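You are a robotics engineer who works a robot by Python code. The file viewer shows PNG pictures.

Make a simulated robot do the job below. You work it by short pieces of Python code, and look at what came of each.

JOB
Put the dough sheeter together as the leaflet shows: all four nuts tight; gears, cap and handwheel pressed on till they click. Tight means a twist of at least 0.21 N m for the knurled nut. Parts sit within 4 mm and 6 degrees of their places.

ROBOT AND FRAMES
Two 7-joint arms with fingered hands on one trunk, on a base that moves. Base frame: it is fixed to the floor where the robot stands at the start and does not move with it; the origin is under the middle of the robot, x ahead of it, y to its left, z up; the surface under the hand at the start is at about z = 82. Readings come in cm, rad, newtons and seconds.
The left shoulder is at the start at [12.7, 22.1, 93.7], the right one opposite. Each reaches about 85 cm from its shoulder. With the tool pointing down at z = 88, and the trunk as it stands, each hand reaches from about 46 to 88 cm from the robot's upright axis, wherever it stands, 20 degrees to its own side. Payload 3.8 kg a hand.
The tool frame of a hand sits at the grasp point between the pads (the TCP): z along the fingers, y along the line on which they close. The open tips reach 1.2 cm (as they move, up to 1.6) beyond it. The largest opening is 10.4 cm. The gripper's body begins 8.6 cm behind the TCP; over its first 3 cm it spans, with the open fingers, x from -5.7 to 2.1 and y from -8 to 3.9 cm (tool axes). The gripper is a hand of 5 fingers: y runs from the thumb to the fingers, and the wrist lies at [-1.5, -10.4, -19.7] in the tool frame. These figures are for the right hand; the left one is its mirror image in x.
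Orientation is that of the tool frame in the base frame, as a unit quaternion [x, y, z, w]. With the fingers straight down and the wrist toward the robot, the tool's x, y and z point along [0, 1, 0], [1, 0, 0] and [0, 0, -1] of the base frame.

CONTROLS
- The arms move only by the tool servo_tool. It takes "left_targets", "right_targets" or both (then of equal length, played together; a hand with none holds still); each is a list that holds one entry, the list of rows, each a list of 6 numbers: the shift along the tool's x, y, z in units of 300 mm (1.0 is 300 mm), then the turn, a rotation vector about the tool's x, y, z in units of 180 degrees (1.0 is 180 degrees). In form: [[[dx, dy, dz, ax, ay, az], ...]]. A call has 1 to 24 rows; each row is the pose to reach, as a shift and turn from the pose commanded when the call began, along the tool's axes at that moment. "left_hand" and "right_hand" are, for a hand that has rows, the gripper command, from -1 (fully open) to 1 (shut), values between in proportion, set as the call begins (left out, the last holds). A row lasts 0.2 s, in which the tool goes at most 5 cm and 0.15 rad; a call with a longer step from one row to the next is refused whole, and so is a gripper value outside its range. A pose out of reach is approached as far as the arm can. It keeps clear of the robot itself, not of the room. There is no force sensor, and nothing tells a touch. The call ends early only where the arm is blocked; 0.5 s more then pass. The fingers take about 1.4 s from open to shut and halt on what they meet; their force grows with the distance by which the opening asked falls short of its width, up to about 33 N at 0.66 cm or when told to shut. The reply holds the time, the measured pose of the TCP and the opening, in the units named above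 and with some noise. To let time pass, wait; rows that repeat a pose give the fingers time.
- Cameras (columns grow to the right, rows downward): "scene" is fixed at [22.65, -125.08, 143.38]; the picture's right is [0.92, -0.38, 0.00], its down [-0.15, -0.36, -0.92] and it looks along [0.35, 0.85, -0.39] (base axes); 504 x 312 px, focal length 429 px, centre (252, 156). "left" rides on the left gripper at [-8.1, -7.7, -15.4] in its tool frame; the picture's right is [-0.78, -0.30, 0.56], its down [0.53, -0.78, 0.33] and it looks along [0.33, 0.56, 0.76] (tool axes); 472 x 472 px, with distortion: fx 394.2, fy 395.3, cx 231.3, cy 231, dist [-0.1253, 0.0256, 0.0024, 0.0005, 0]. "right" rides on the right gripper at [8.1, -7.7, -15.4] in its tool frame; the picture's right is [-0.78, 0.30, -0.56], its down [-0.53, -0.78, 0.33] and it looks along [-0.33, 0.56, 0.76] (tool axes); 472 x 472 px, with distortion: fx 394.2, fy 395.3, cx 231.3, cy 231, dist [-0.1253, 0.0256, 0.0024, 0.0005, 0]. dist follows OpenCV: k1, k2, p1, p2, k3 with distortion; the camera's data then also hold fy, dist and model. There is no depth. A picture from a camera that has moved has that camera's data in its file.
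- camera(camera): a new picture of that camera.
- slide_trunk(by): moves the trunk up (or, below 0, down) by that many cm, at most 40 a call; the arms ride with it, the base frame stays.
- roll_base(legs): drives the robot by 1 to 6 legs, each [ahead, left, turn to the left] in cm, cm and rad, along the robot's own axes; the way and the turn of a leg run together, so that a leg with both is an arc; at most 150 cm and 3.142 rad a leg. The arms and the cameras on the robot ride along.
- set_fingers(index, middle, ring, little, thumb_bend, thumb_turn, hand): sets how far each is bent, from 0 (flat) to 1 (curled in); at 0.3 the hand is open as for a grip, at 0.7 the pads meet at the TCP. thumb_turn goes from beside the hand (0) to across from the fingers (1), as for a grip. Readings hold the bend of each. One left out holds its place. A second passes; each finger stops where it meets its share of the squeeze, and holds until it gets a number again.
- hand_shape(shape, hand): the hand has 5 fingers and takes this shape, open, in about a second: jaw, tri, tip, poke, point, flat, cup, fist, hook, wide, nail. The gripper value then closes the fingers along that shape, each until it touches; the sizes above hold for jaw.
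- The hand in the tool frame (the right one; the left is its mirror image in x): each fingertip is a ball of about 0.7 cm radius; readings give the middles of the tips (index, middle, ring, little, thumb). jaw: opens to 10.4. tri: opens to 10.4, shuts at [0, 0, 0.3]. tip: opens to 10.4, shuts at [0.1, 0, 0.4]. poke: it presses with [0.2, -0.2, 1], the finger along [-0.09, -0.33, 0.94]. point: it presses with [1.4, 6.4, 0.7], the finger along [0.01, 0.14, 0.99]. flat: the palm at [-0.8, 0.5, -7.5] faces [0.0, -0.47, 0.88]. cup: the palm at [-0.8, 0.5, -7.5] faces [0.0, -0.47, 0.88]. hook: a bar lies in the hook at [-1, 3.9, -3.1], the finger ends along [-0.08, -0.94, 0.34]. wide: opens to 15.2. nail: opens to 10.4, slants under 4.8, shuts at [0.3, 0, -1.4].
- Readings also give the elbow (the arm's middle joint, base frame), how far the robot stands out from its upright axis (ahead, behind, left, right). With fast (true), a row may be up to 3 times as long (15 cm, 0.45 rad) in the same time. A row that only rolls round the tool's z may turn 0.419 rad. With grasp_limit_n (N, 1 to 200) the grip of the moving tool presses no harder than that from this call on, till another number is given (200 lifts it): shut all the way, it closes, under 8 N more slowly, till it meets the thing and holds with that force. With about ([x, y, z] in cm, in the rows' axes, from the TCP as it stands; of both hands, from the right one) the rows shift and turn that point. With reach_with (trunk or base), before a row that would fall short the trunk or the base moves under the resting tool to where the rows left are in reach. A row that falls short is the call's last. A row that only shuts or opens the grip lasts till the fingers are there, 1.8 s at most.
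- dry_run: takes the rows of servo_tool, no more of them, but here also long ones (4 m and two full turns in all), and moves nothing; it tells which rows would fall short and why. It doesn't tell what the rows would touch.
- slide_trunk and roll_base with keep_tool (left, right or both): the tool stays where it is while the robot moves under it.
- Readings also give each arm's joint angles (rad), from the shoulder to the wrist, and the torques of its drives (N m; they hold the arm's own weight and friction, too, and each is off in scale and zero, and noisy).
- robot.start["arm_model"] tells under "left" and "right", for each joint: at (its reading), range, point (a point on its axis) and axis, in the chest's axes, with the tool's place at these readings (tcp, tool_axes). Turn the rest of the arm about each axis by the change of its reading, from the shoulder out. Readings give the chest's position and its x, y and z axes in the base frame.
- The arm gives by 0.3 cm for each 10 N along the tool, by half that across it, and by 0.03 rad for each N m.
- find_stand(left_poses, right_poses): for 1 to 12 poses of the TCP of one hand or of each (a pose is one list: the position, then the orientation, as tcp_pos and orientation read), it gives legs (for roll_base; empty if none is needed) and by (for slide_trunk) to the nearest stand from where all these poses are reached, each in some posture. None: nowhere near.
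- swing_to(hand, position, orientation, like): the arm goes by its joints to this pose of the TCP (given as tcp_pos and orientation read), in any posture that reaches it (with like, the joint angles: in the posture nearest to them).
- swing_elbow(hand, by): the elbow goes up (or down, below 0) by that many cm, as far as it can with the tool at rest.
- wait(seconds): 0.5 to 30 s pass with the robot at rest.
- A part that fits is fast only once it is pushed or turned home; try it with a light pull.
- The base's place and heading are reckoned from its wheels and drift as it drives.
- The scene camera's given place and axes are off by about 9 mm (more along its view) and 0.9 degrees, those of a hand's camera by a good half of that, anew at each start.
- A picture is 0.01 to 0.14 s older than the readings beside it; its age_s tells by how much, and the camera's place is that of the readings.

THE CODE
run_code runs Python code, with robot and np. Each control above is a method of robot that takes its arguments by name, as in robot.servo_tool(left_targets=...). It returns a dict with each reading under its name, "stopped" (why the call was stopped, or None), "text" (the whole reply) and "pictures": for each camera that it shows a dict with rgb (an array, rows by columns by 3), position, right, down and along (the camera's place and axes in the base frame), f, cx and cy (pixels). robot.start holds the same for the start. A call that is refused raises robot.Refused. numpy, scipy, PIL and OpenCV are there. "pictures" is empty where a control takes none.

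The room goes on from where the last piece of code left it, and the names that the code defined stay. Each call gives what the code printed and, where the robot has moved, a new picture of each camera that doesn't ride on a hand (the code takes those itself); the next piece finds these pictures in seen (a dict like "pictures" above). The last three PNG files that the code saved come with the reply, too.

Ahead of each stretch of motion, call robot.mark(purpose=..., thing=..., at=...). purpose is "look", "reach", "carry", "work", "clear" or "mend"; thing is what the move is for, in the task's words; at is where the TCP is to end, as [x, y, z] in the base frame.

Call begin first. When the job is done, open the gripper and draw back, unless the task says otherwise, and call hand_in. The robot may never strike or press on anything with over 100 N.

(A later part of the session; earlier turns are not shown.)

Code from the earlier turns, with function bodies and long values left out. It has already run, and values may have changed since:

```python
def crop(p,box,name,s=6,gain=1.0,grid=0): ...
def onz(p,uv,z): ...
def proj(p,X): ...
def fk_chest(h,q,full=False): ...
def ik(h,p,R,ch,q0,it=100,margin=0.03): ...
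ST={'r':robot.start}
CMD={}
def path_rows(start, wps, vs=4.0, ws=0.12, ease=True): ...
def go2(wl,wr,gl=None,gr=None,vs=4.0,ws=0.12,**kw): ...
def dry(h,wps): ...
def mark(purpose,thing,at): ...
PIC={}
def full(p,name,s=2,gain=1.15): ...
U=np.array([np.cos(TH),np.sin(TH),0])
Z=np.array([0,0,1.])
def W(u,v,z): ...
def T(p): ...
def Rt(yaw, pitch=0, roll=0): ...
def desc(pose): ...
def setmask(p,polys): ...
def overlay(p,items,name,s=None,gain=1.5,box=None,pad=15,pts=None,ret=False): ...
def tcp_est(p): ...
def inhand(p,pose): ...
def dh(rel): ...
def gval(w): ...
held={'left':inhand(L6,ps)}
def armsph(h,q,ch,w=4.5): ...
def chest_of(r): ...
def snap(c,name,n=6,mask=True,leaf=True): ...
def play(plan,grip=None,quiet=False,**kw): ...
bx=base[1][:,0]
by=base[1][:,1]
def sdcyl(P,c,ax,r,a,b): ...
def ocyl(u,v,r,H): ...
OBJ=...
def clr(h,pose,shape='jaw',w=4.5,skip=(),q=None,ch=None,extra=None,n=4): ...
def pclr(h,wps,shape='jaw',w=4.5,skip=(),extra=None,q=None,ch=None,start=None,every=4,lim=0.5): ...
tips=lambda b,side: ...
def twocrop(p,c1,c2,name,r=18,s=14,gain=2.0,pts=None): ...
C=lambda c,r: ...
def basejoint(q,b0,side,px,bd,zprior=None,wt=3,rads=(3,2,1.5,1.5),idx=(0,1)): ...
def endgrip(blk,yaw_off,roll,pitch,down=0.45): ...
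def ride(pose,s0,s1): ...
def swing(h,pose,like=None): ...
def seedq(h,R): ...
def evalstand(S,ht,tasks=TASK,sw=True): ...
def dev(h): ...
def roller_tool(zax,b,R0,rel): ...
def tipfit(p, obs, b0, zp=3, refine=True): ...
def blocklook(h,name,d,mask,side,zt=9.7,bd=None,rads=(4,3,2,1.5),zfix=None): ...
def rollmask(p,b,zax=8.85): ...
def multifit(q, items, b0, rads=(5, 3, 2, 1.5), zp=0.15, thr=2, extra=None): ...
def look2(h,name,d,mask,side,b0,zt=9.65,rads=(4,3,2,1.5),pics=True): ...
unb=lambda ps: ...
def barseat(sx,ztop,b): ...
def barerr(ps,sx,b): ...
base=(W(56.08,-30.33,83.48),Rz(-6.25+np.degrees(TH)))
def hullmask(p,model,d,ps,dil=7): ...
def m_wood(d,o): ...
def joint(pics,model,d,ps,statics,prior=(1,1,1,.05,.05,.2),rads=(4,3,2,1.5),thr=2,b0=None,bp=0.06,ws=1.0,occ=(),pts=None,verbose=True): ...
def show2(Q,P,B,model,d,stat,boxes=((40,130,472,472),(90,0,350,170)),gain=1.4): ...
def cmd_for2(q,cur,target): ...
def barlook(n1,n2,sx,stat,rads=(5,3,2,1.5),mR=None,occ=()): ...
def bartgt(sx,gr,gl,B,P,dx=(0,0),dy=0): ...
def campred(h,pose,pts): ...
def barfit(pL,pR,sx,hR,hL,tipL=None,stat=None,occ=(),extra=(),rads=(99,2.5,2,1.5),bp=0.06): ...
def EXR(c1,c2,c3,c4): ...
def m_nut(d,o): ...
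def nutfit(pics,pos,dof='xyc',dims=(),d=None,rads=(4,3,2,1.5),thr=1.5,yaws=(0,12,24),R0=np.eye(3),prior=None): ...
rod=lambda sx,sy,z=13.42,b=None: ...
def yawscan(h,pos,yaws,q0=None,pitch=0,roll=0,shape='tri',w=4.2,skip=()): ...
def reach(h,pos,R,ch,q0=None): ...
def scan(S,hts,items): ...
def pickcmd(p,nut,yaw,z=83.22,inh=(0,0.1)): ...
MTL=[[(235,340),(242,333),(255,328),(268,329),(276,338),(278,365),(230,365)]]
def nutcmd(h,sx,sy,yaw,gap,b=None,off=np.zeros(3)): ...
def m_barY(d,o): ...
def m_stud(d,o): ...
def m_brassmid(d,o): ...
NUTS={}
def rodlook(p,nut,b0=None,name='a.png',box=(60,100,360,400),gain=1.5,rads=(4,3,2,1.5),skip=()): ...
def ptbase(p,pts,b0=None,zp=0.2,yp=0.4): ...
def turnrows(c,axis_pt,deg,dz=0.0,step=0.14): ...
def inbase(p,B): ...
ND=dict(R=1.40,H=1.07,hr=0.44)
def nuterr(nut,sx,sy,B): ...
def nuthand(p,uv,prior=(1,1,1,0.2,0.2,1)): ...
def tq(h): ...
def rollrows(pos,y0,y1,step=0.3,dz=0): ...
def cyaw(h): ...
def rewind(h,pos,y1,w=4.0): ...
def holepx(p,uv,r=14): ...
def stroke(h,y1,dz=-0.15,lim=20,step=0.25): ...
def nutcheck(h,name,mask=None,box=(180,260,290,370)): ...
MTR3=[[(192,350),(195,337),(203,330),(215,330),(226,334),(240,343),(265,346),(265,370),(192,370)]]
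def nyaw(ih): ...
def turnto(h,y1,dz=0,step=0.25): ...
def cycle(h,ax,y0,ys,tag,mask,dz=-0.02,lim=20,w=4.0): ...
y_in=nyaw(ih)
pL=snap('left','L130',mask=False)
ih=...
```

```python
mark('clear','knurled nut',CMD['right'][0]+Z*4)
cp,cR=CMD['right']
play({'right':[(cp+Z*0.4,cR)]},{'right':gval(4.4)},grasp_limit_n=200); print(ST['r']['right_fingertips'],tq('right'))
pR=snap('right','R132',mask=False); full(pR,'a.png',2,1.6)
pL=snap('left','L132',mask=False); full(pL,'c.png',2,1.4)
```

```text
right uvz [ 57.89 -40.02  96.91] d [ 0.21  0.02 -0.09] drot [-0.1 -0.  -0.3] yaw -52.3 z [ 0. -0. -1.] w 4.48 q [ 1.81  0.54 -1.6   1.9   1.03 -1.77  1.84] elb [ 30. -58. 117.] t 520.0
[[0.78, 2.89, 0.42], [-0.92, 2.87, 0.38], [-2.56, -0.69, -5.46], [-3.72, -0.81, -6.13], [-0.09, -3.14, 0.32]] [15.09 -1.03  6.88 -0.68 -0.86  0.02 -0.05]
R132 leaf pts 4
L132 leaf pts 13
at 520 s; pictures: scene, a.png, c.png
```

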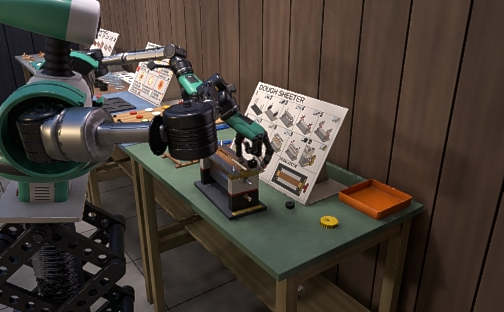

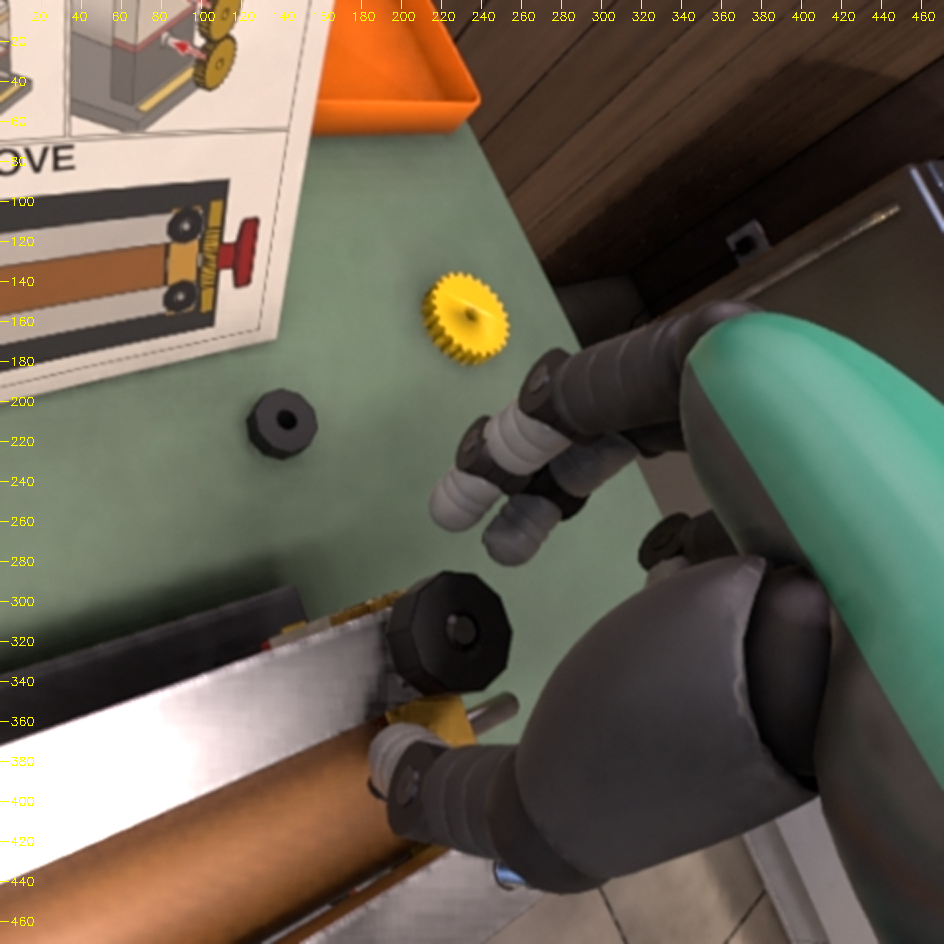

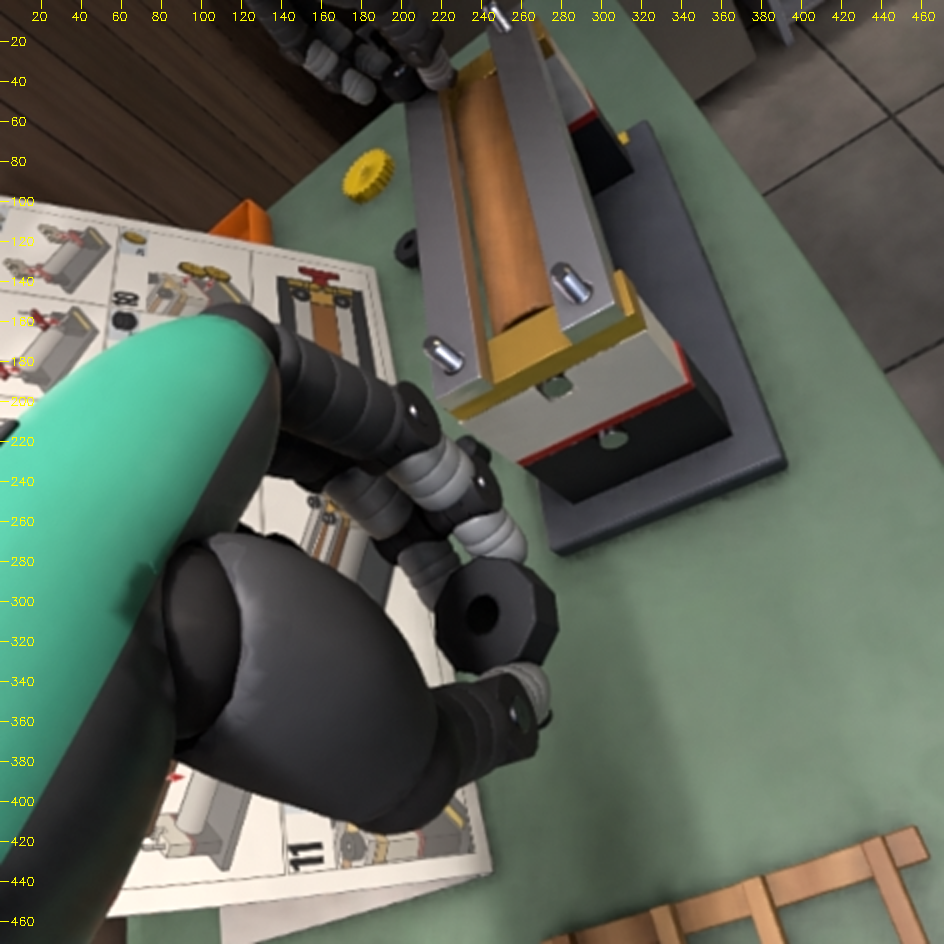

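```python
setmask(pR,[]); nA,ih=nuthand(pR,(229.5,315)); overlay(pR,[(m_nut,ND,nA)],'a.png',gain=3,box=(180,270,280,370),s=9)
J=[]
def jac(h):
    ch=chest_of(ST['r']); p_,R_,pts,ax=fk_chest(h,np.array(ST['r'][h+'_joint angles']),True); return np.vstack([(np.cross(ax,p_-pts)/100@ch[1].T).T,(ax@ch[1].T).T])
print(jac('right').round(3))
# repeated readings to see how noisy they are
for i in range(5):
    r=robot.camera(camera='right'); print([k for k in r.keys()][:6] if i==0 else '', r.get('right_joint torques'), r.get('right_orientation'))
```

```text
nut uvz [ 57.75 -40.28  96.67] yaw -8.79 zaxis [ 0.001 -0.012  1.   ] {'R': 1.4, 'H': 1.07, 'hr': 0.44} score 54.2
pos [-0.25  0.08  0.21] x [0.687 0.726 0.004] z [-0.007  0.012 -1.   ]
[[ 0.17   0.085  0.101 -0.248 -0.185  0.087  0.032]
 [-0.024 -0.459  0.171  0.216  0.068  0.203  0.02 ]
 [ 0.461  0.014  0.363 -0.026 -0.104 -0.016  0.009]
 [-0.139  0.093  0.775 -0.078  0.347  0.764  0.466]
 [-0.99  -0.013 -0.627  0.032  0.938 -0.281 -0.382]
 [ 0.    -0.996  0.081  0.996 -0.003  0.581 -0.798]]
['stopped', 'text', 'taken', 'pictures'] None None
 None None
 None None
 None None
 None None
at 520 s; pictures: a.png
```

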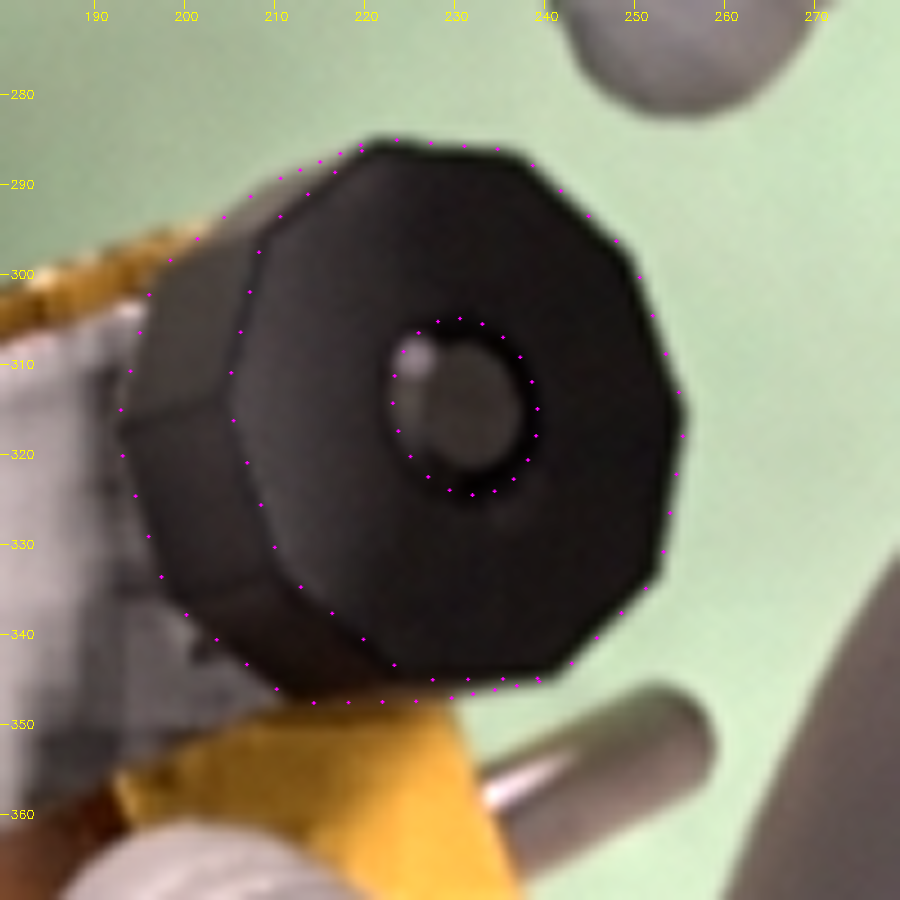

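```python
NH=1.55
NUTS[(1,-1)]=1; OBJ['nRB']=(lambda c:(lambda P:sdcyl(P,c,Z,1.4,0,1.55)))(rod(1,-1,11.85))
nB,_=nutfit([pR],onz(pR,(142.7,209.2),83.62)); print(T(nB[0]))
OBJ['nutB']=ocyl(*T(nB[0])[:2],1.4,1.55)
setmask(pL,[[(x,y+3) for x,y in MTL[0]]]); nD,ihL=nuthand(pL,holepx(pL,(240,307),10)); held['left']=ihL
def nutcmd(h,sx,sy,yaw,gap,b=None,off=np.zeros(3)):
    R=Rt(yaw); top=rod(sx,sy,13.42+gap+NH,b); return (top-R@held[h][0]+off,R)
tl=nutcmd('left',1,1,8,1.2); print(desc(tl))
cp,cR=CMD['right']; nb=T(nB[0])
wr=[(cp+Z*3.5,Rt(-45),1.5),(W(62,-46,99),Rt(10),2),(W(65,-46.5,92),Rt(60),2),(W(nb[0]-0.4,nb[1],86.3),Rt(80),2)]
wl=[(W(59.5,-15,101),Rt(-35),2),(tl[0],tl[1],2)]
pclr('right',wr+[(W(nb[0],nb[1],83.2),Rt(80))],'tri',4.4,every=5,skip=('nutB','table')); pclr('left',wl,'tri',2.8,every=5); dry('right',wr+[(W(nb[0],nb[1],83.2),Rt(80))]); dry('left',wl)
def between(pl,pr,ql=None,qr=None,w=3.5):
    ch=chest_of(ST['r']); out=[]
    ql,_=ik('left',*pl,ch,np.array(ST['r']['left_joint angles']) if ql is None else ql,it=60,margin=0); qr,_=ik('right',*pr,ch,np.array(ST['r']['right_joint angles']) if qr is None else qr,it=60,margin=0)
    A,ra,na=armsph('left',ql,ch,w); Bq,rb,nb_=armsph('right',qr,ch,w); D=np.linalg.norm(A[:,None]-Bq[None],axis=2)-ra[:,None]-rb[None]; i,j=np.unravel_index(D.argmin(),D.shape)
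    return round(float(D.min()),1),na[i],nb_[j],ql,qr
def between_rows(L,Rr,every=2):
    n=max(len(L),len(Rr)); L=L+[L[-1]]*(n-len(L)); Rr=Rr+[Rr[-1]]*(n-len(Rr)); ql=qr=None; out=[]
    for i in range(n):
        d,a,b,ql,qr=between(L[i],Rr[i],ql,qr); out.append((d,a,b))
    print(out[::every],'min',min(out)); return ql,qr
between_rows(path_rows(CMD['left'],wl),path_rows(CMD['right'],wr),4);
```

```text
nut uvz [ 66.78 -46.    83.62] yaw -16.27 zaxis [0. 0. 1.] {'R': 1.4, 'H': 1.07, 'hr': 0.44} score 70.3
[ 66.77725064 -45.99921433  83.62      ]
nut uvz [ 57.96  -7.83 101.18] yaw 4.74 zaxis [-0.009  0.072  0.997] {'R': 1.4, 'H': 1.07, 'hr': 0.44} score 61.1
pos [-0.19 -0.15 -0.3 ] x [ 1.    -0.001 -0.003] z [-0.003 -0.002 -1.   ]
uvz [ 60.02 -20.98  99.35] yaw 98.00 zaxis [ 0.  0. -1.]
[ 57.7 -40.   98.2] [(0.9, 'nRB', 'tip'), (1.8, 'rods', 'tip'), (2.0, 'barB', 'tip')] e 0.000 jm 0.25
[ 58.8 -41.5 100.1] [(2.1, 'nRB', 'tip'), (2.3, 'rods', 'tip'), (3.7, 'barB', 'tip')] e 0.000 jm 0.46
[ 60.6 -44.   99.5] [(2.3, 'nRB', 'tip'), (3.1, 'rods', 'tip'), (3.7, 'barB', 'tip')] e 0.000 jm 0.63
[ 62.3 -46.   98.4] [(4.8, 'nRB', 'tip'), (5.3, 'barB', 'tip'), (5.8, 'rods', 'tip')] e 0.000 jm 0.80
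[ 63.6 -46.3  95.2] [(6.3, 'barB', 'tip'), (6.3, 'stack', 'tip'), (6.5, 'nRB', 'tip')] e 0.000 jm 0.98
[ 65.  -46.5  92. ] [(6.5, 'nRB', 'palm'), (6.6, 'stack', 'tip'), (6.8, 'leaflet', 'curled')] e 0.000 jm 0.80
[ 66.4 -46.   86.3] [(2.9, 'leaflet', 'curled'), (5.1, 'wedge', 'tip'), (5.4, 'plate', 'tip')] e 0.000 jm 0.59
[ 66.8 -46.   83.2] [(1.0, 'leaflet', 'curled'), (3.6, 'wedge', 'finger'), (5.3, 'plate', 'tip')] e 0.000 jm 0.54
q [ 1.48  0.26 -1.37  0.57  1.98 -1.4  -1.55]
[ 58.1  -8.6 101. ] [(9.8, 'barF', 'tip'), (9.9, 'barB', 'tip'), (10.0, 'rods', 'tip')] e 0.000 jm 0.30
[ 58.8 -11.8 101. ] [(7.2, 'rods', 'tip'), (7.3, 'barB', 'tip'), (8.0, 'barF', 'tip')] e 0.000 jm 0.19
[ 59.5 -15.  101. ] [(5.0, 'rods', 'tip'), (5.6, 'barB', 'tip'), (6.6, 'stack', 'tip')] e 0.000 jm 0.18
[ 59.8 -18.  100.2] [(3.1, 'rods', 'tip'), (3.9, 'barB', 'tip'), (4.6, 'barF', 'tip')] e 0.000 jm 0.22
[ 60.  -21.   99.3] [(1.9, 'rods', 'tip'), (3.0, 'barB', 'tip'), (3.7, 'barF', 'tip')] e 0.000 jm 0.18
q [ 1.83  0.73 -1.52  2.14  1.08 -1.82  1.82]
every row is in reach
right 
every row is in reach
left 
[(15.0, 'hand', 'cam'), (14.2, 'hand', 'cam'), (13.6, 'cam', 'cam'), (11.3, 'cam', 'cam'), (13.6, 'cam', 'cam'), (20.2, 'cam', 'cam')] min (10.7, 'cam', 'cam')
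at 520 s; pictures: scene
```

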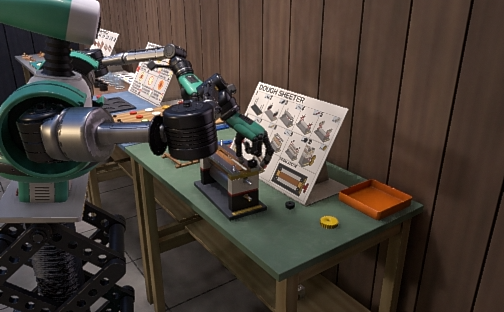

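```python
mark('carry','knurled nut',tl[0]-Z*2.4)
go2(wl,wr)
pL=snap('left','L133',mask=False); pR=snap('right','R133',mask=False); full(pL,'a.png',2,1.5); full(pR,'b.png',2,1.5)
```

```text
left uvz [ 59.95 -20.83  99.42] d [-0.07  0.16  0.07] drot [-0.1 -0.1 -0.3] yaw 7.7 z [ 0. -0. -1.] w 1.79 q [ 1.9   0.74 -1.57  2.15  1.12 -1.79  1.83] elb [ 53.  12. 118.] t 525.6
right uvz [ 66.36 -46.25  86.32] d [-0.01 -0.25  0.02] drot [-0.2 -0.   0. ] yaw 80.0 z [-0. -0. -1.] w 4.39 q [ 1.51  0.33 -1.34  0.72  1.96 -1.43 -1.45] elb [ 33. -54. 108.] t 525.6
L133 leaf pts 25
R133 leaf pts 9
at 526 s; pictures: scene, a.png, b.png
```

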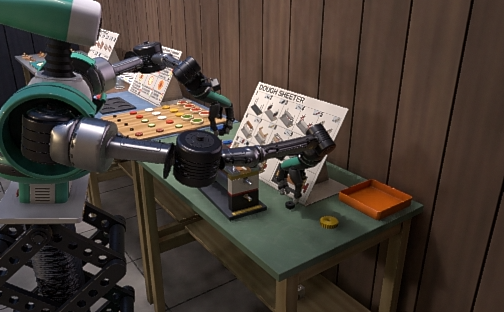

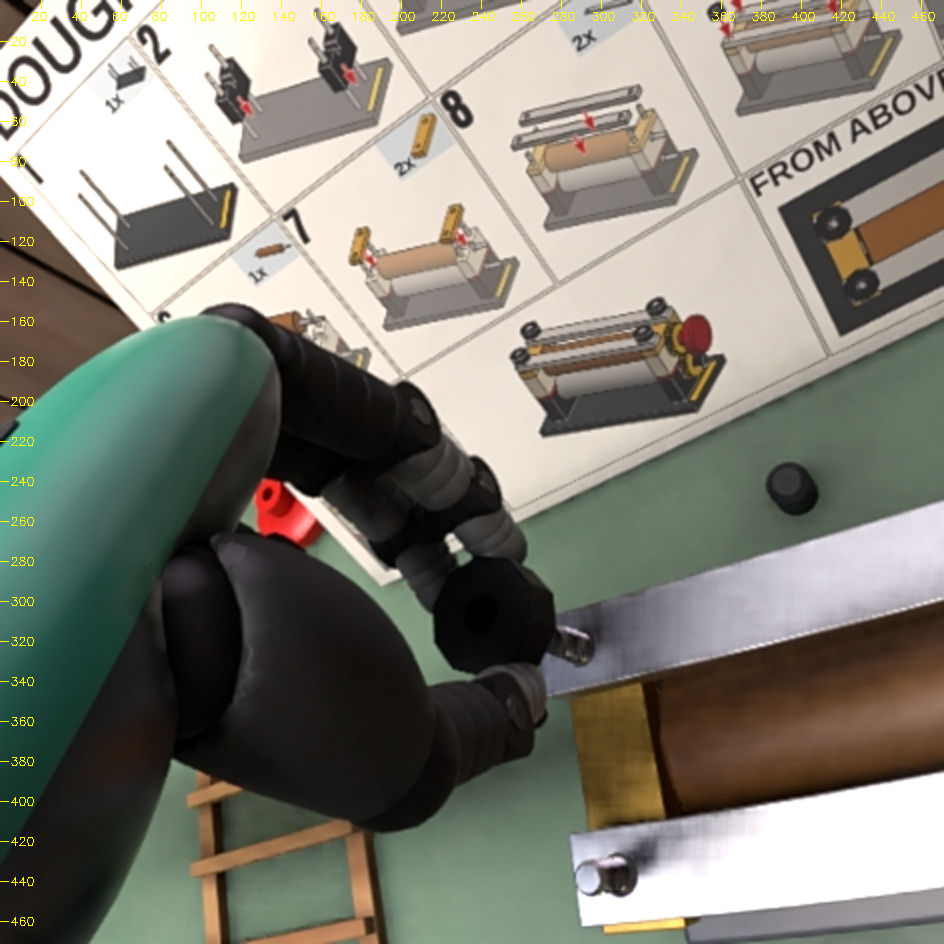

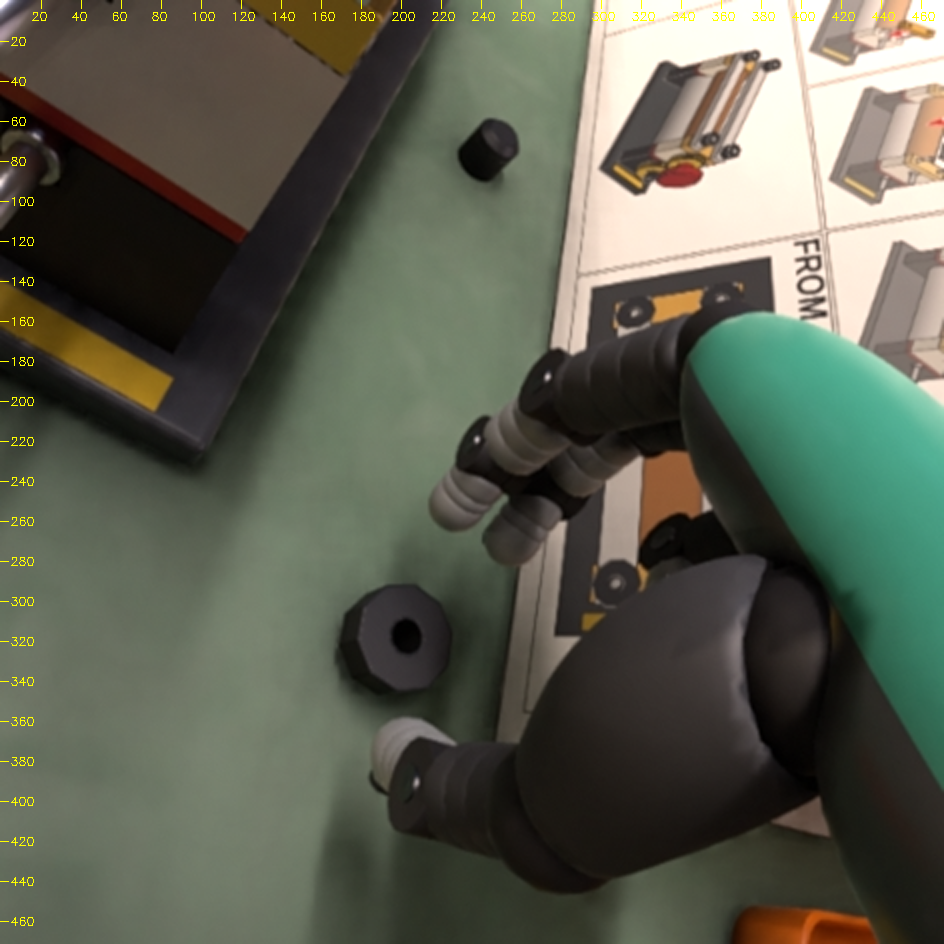

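```python
setmask(pR,[]); nB,_=nutfit([pR],onz(pR,(202.5,317),83.62),dims=('R','H','hr')); print(dh(inhand(pR,nB)))
MTL2=[[(235,343),(242,335),(255,330),(268,331),(275,340),(277,365),(230,365)]]
setmask(pL,MTL2); nD,ihL=nuthand(pL,(240.5,306.5))
overlay(pL,[(m_nut,ND,nD)],'c.png',gain=3.5,box=(205,265,310,350),s=10)
B=rodlook(pL,nD,base,box=(200,240,472,472)); print(nuterr(nD,1,1,B))
X=np.array([rod(-1,1,13.42,B),rod(1,1,11.85,B)]); uv=proj(pL,X); print(uv); twocrop(pL,uv[0],uv[1],'b.png',r=18,s=15,gain=1.3,pts=X)
```

```text
nut uvz [ 66.79 -45.95  83.62] yaw 20.77 zaxis [0. 0. 1.] {'R': 1.38, 'H': 1.091, 'hr': 0.437} score 60.5
pos [-0.18  0.35  2.8 ] x [-0.858  0.514 -0.006] z [ 0.004 -0.005 -1.   ]
nut uvz [ 60.09 -21.09  99.65] yaw -9.82 zaxis [0.011 0.004 1.   ] {'R': 1.4, 'H': 1.07, 'hr': 0.44} score 47.2
pos [-0.11 -0.06 -0.21] x [-0.302  0.953  0.011] z [-0.     0.011 -1.   ]
uvz [ 56.01 -30.46  83.31] yaw -6.54 zaxis [0. 0. 1.] n [44, 48, 24, 0, 19, 19, 28, 28, 0, 0] med 0.22
[0.176 0.268 1.367]
[[293.53993714 439.3400512 ]
 [289.56054104 324.15939845]]
at 526 s; pictures: c.png, a.png, b.png
```

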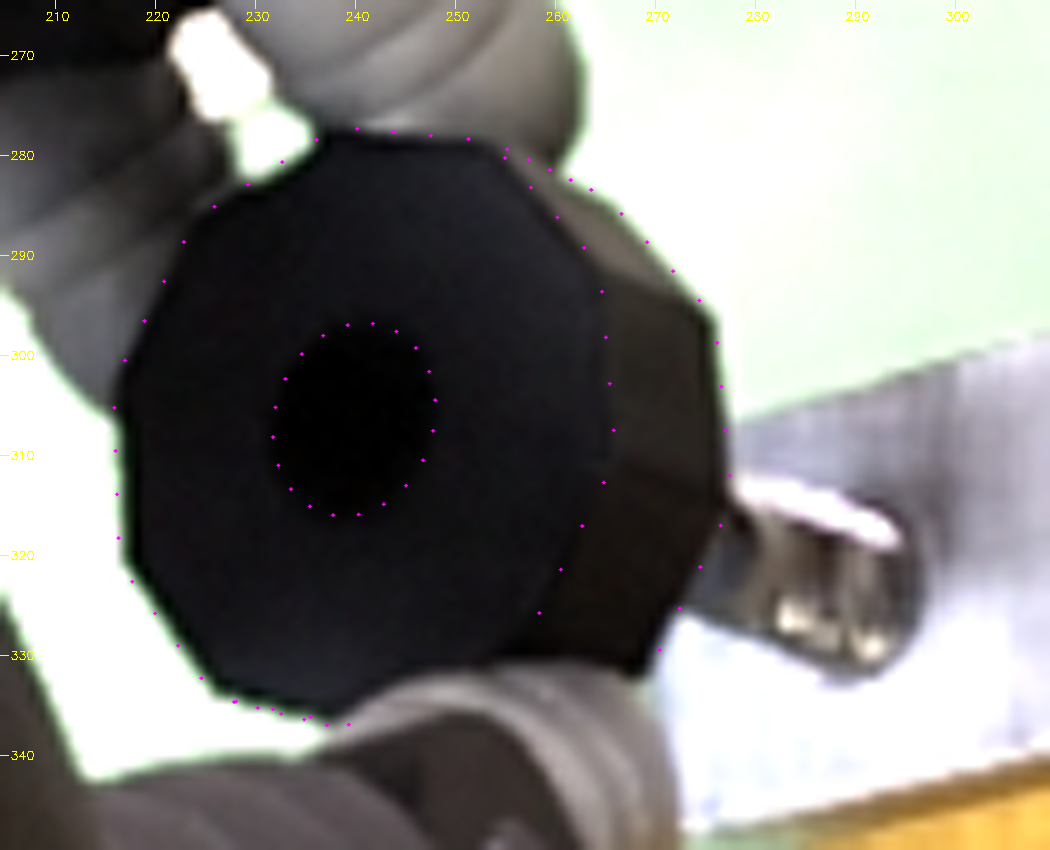

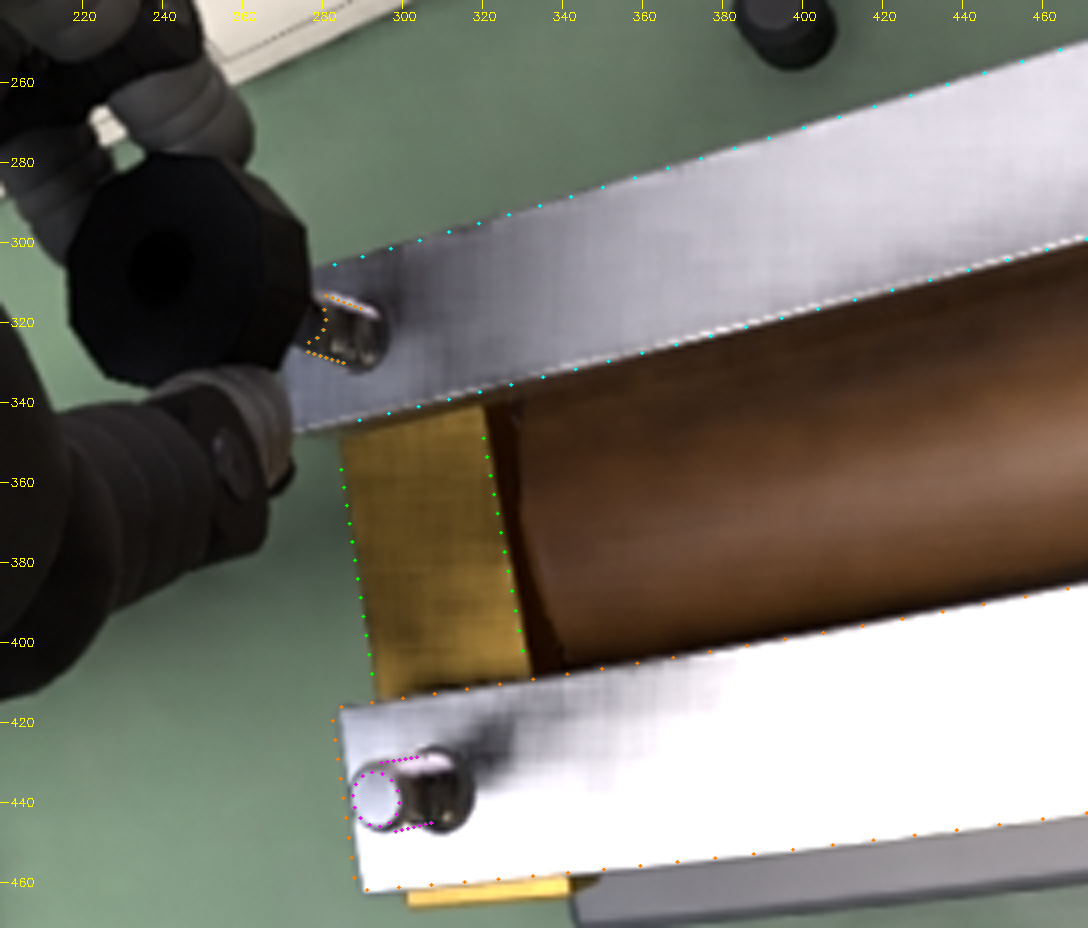

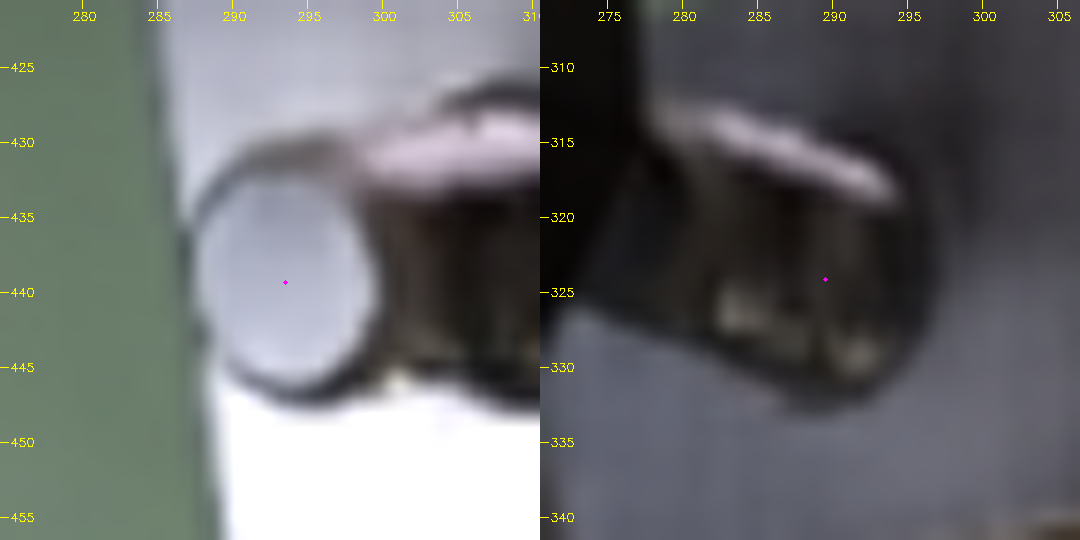

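```python
nB,_=nutfit([pR],onz(pR,(202.5,317),83.52))
cr=pickcmd(pR,nB,80,z=83.25,inh=(0,0.0))
cp,cR=CMD['left']; cl=cp-B[1]@np.array([0.17,0.25,1.05])
mark('reach','knurled nut',cr[0])
go2([(cl,cR,0.25)],[(cr[0]+Z*1.2-U*0.05,cr[1],0.8),(cr[0],cr[1],0.45)])
pL=snap('left','L134',mask=False); pR=snap('right','R134',mask=False)
setmask(pR,[]); nB,ihR=nuthand(pR,holepx(pR,(231,308),10)); print(T(tcp_est(pR)[0]),ST['r']['right_fingertips']); overlay(pR,[(m_nut,ND,nB)],'b.png',gain=2.2,box=(150,230,310,390),s=6)
setmask(pL,MTL2); nD,ihL=nuthand(pL,(240.5,306.5)); B=rodlook(pL,nD,B,box=(200,240,472,472)); print(nuterr(nD,1,1,B))
```

```text
nut uvz [ 66.84 -45.92  83.52] yaw 20.27 zaxis [0. 0. 1.] {'R': 1.4, 'H': 1.07, 'hr': 0.44} score 61.6
left uvz [ 59.93 -21.07  98.31] d [0.11 0.14 0.01] drot [-0.1 -0.1 -0.3] yaw 7.7 z [ 0. -0. -1.] w 1.79 q [ 1.87  0.74 -1.58  2.16  1.09 -1.78  1.85] elb [ 53.  12. 117.] t 527.0
right uvz [ 66.68 -45.68  83.18] d [ 0.02 -0.02  0.06] drot [-0.2  0.1  0. ] yaw 80.0 z [-0. -0. -1.] w 4.4 q [ 1.46  0.29 -1.33  0.64  1.94 -1.4  -1.5 ] elb [ 34. -53. 107.] t 527.0
L134 leaf pts 23
R134 leaf pts 5
nut uvz [ 66.82 -45.97  83.47] yaw 19.91 zaxis [0.002 0.011 1.   ] {'R': 1.4, 'H': 1.07, 'hr': 0.44} score 59.6
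pos [-0.09 -0.14 -0.27] x [-0.866  0.501  0.001] z [ 0.003  0.007 -1.   ]
[ 66.75892896 -45.81861106  83.2022243 ] [[0.78, 2.89, 0.42], [-0.92, 2.87, 0.38], [-2.56, -0.69, -5.46], [-3.72, -0.81, -6.13], [0.03, -3.04, 0.32]]
nut uvz [ 59.91 -21.16  98.59] yaw -8.49 zaxis [0.003 0.004 1.   ] {'R': 1.4, 'H': 1.07, 'hr': 0.44} score 45.4
pos [-0.14 -0.07 -0.21] x [-0.278  0.96   0.005] z [ 0.001  0.005 -1.   ]
uvz [ 56.02 -30.38  83.39] yaw -6.79 zaxis [0. 0. 1.] n [42, 50, 17, 0, 0, 0, 27, 27, 0, 0] med 0.27
[-0.024  0.103  0.229]
at 527 s; pictures: scene, b.png, a.png
```

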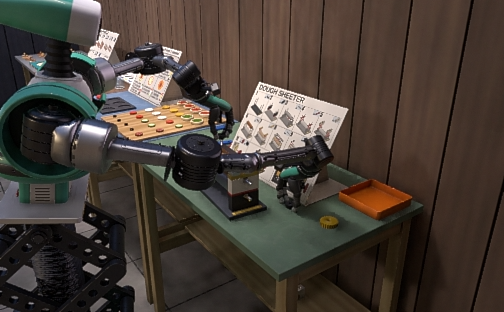

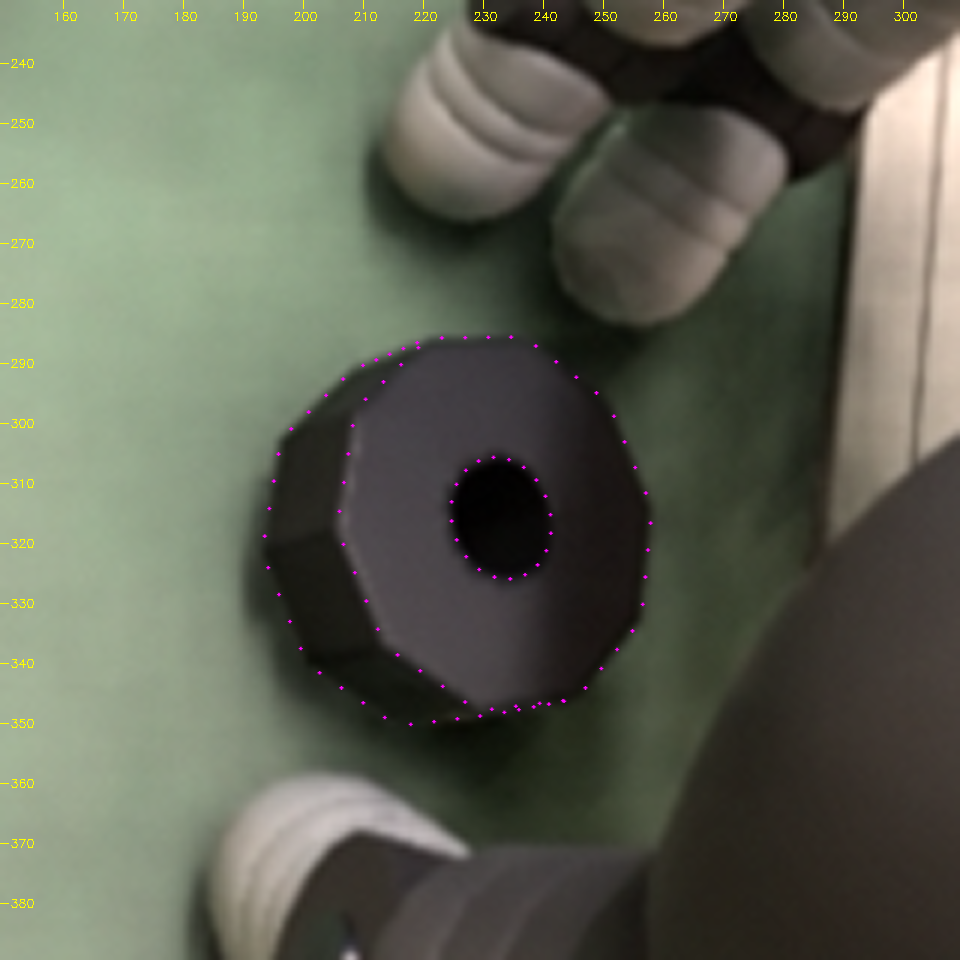

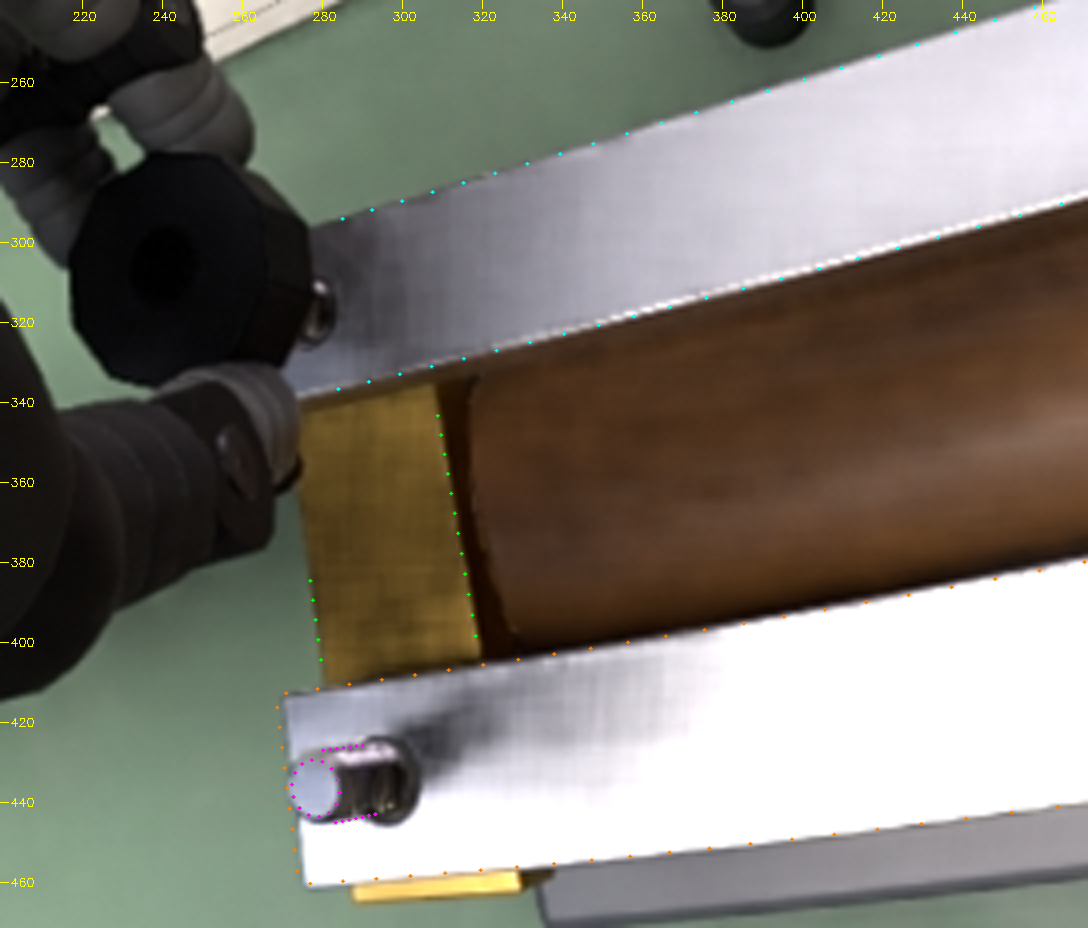

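```python
cp,cR=CMD['left']; a=cp+bx*0.04-by*0.06-Z*0.05
mark('carry','knurled nut',a-Z*1.3)
rowsL=path_rows(CMD['left'],[(a,cR,0.3),(a-Z*0.85,cR,0.15)])
play({'left':rowsL,'right':[CMD['right']]*len(rowsL)},{'right':1},grasp_limit_n=15); print(ST['r']['right_fingertips'],ST['r']['left_fingertips'])
pL=snap('left','L135',mask=False); setmask(pL,MTL2); nD,ihL=nuthand(pL,(240.5,306.5)); B=rodlook(pL,nD,B,box=(200,240,472,472),gain=2.2); print(nuterr(nD,1,1,B),T(tcp_est(pL)[0]))
```

```text
left uvz [ 59.85 -21.17  97.94] d [-0.    0.1   0.54] drot [-0.3 -0.4 -0.3] yaw 7.7 z [ 0.01 -0.01 -1.  ] w 1.85 q [ 1.86  0.73 -1.59  2.15  1.08 -1.78  1.86] elb [ 53.  11. 117.] t 528.9
right uvz [ 66.59 -45.72  83.33] d [-0.07 -0.06  0.21] drot [-0.2 -0.   0. ] yaw 80.0 z [-0. -0. -1.] w 1.9 q [ 1.46  0.29 -1.33  0.64  1.94 -1.4  -1.5 ] elb [ 34. -53. 107.] t 528.9
[[0.88, 1.52, 0.36], [-0.75, 1.68, 0.44], [-2.45, -0.7, -6.13], [-3.64, -0.82, -6.71], [0.09, -1.85, 0.33]] [[-0.85, 1.51, 0.39], [0.96, 1.23, 0.24], [2.56, -0.35, -6.58], [3.68, -0.57, -6.99], [-0.04, -1.91, 0.31]]
L135 leaf pts 23
nut uvz [ 59.83 -21.6   98.29] yaw -6.52 zaxis [ 0.022 -0.148  0.989] {'R': 1.4, 'H': 1.07, 'hr': 0.44} score 42.6
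pos [-0.32 -0.1  -0.35] x [-0.246  0.968  0.049] z [-0.157  0.01  -0.988]
uvz [ 55.89 -30.4   83.39] yaw -6.75 zaxis [0. 0. 1.] n [41, 51, 16, 0, 0, 0, 28, 28, 0, 0] med 0.29
[ 0.019 -0.079 -0.056] [ 59.884302   -21.27003197  97.93548689]
at 529 s; pictures: scene, a.png
```

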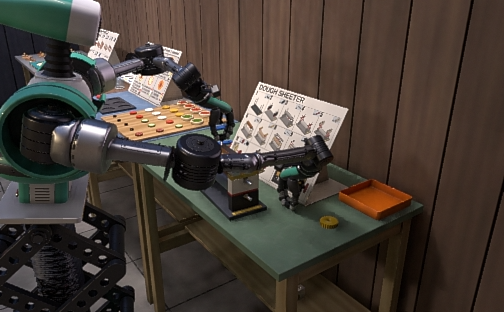

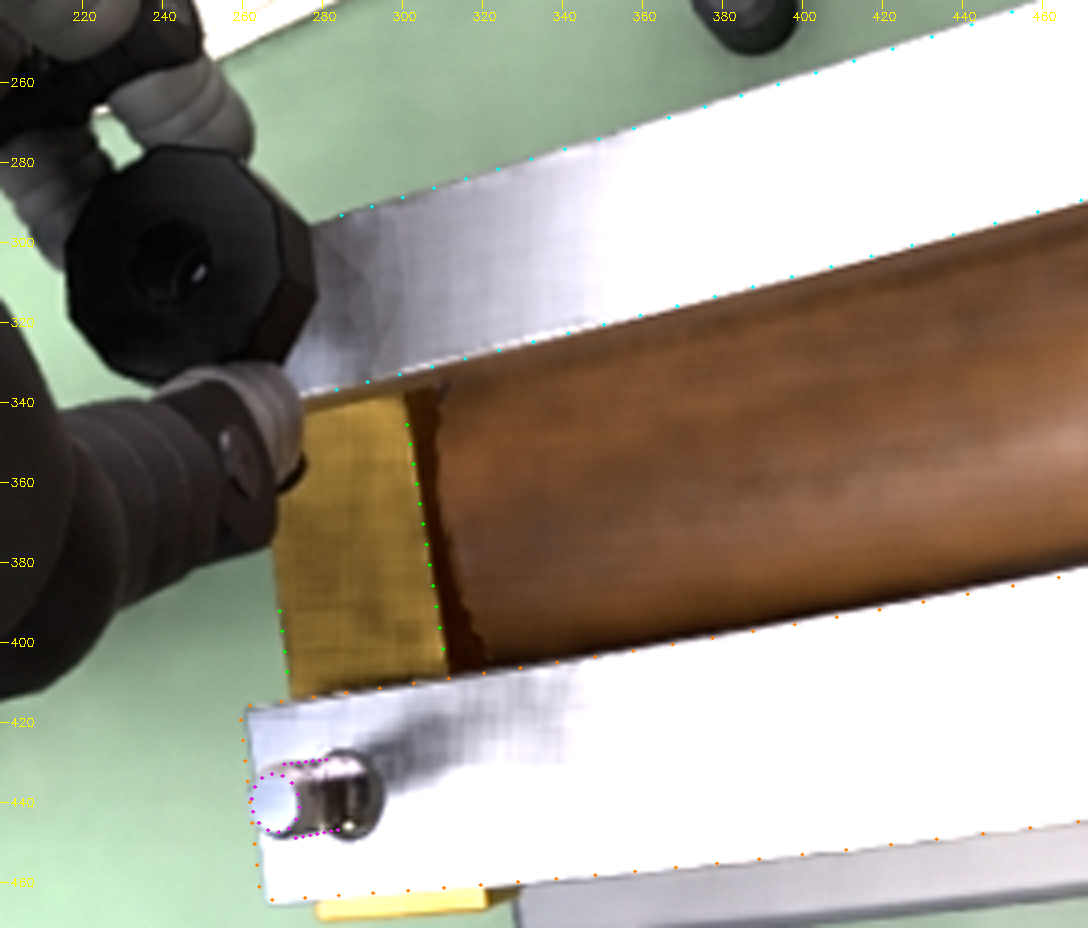

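```python
for nm in ('L133','L134','L135'):
    q=PIC[nm]; setmask(q,MTL2); n_,_=nuthand(q,(240.5,306.5)); B1=rodlook(q,n_,B,name='c.png',box=(200,240,472,472)); print(nm,'tcp rel rod',(B1[1].T@(tcp_est(q)[0]-rod(1,1,13.42,B1))).round(2),'cmd',T(q['cmd']['left'][0]).round(2),nuterr(n_,1,1,B1))
setmask(pL,MTL2); overlay(pL,[(m_nut,ND,nD),(m_stud,{},(rod(1,1,13.42,B),np.eye(3)))],'a.png',gain=6,box=(205,265,295,350),s=11)
crop(pL,(222,288,262,325),'b.png',22,12,grid=5)
```

```text
nut uvz [ 60.09 -21.09  99.65] yaw -9.82 zaxis [0.011 0.004 1.   ] {'R': 1.4, 'H': 1.07, 'hr': 0.44} score 47.2
pos [-0.11 -0.06 -0.21] x [-0.302  0.953  0.011] z [-0.     0.011 -1.   ]
uvz [ 56.01 -30.46  83.31] yaw -6.54 zaxis [0. 0. 1.] n [44, 48, 24, 0, 19, 19, 28, 28, 0, 0] med 0.23
L133 tcp rel rod [0.23 0.4  2.71] cmd [ 60.02 -20.98  99.35] [0.177 0.269 1.365]
nut uvz [ 59.91 -21.16  98.59] yaw -8.49 zaxis [0.003 0.004 1.   ] {'R': 1.4, 'H': 1.07, 'hr': 0.44} score 45.4
pos [-0.14 -0.07 -0.21] x [-0.278  0.96   0.005] z [ 0.001  0.005 -1.   ]
uvz [ 56.01 -30.38  83.4 ] yaw -6.80 zaxis [0. 0. 1.] n [42, 50, 17, 0, 0, 0, 27, 27, 0, 0] med 0.26
L134 tcp rel rod [0.01 0.27 1.57] cmd [ 59.82 -21.21  98.3 ] [-0.025  0.106  0.226]
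nut uvz [ 59.83 -21.6   98.29] yaw -6.52 zaxis [ 0.022 -0.148  0.989] {'R': 1.4, 'H': 1.07, 'hr': 0.44} score 42.6
pos [-0.32 -0.1  -0.35] x [-0.246  0.968  0.049] z [-0.157  0.01  -0.988]
uvz [ 55.89 -30.4   83.39] yaw -6.72 zaxis [0. 0. 1.] n [41, 51, 16, 0, 0, 0, 28, 28, 0, 0] med 0.29
L135 tcp rel rod [0.1  0.03 1.13] cmd [ 59.85 -21.28  97.4 ] [ 0.021 -0.082 -0.053]
at 529 s; pictures: c.png, a.png, b.png
```

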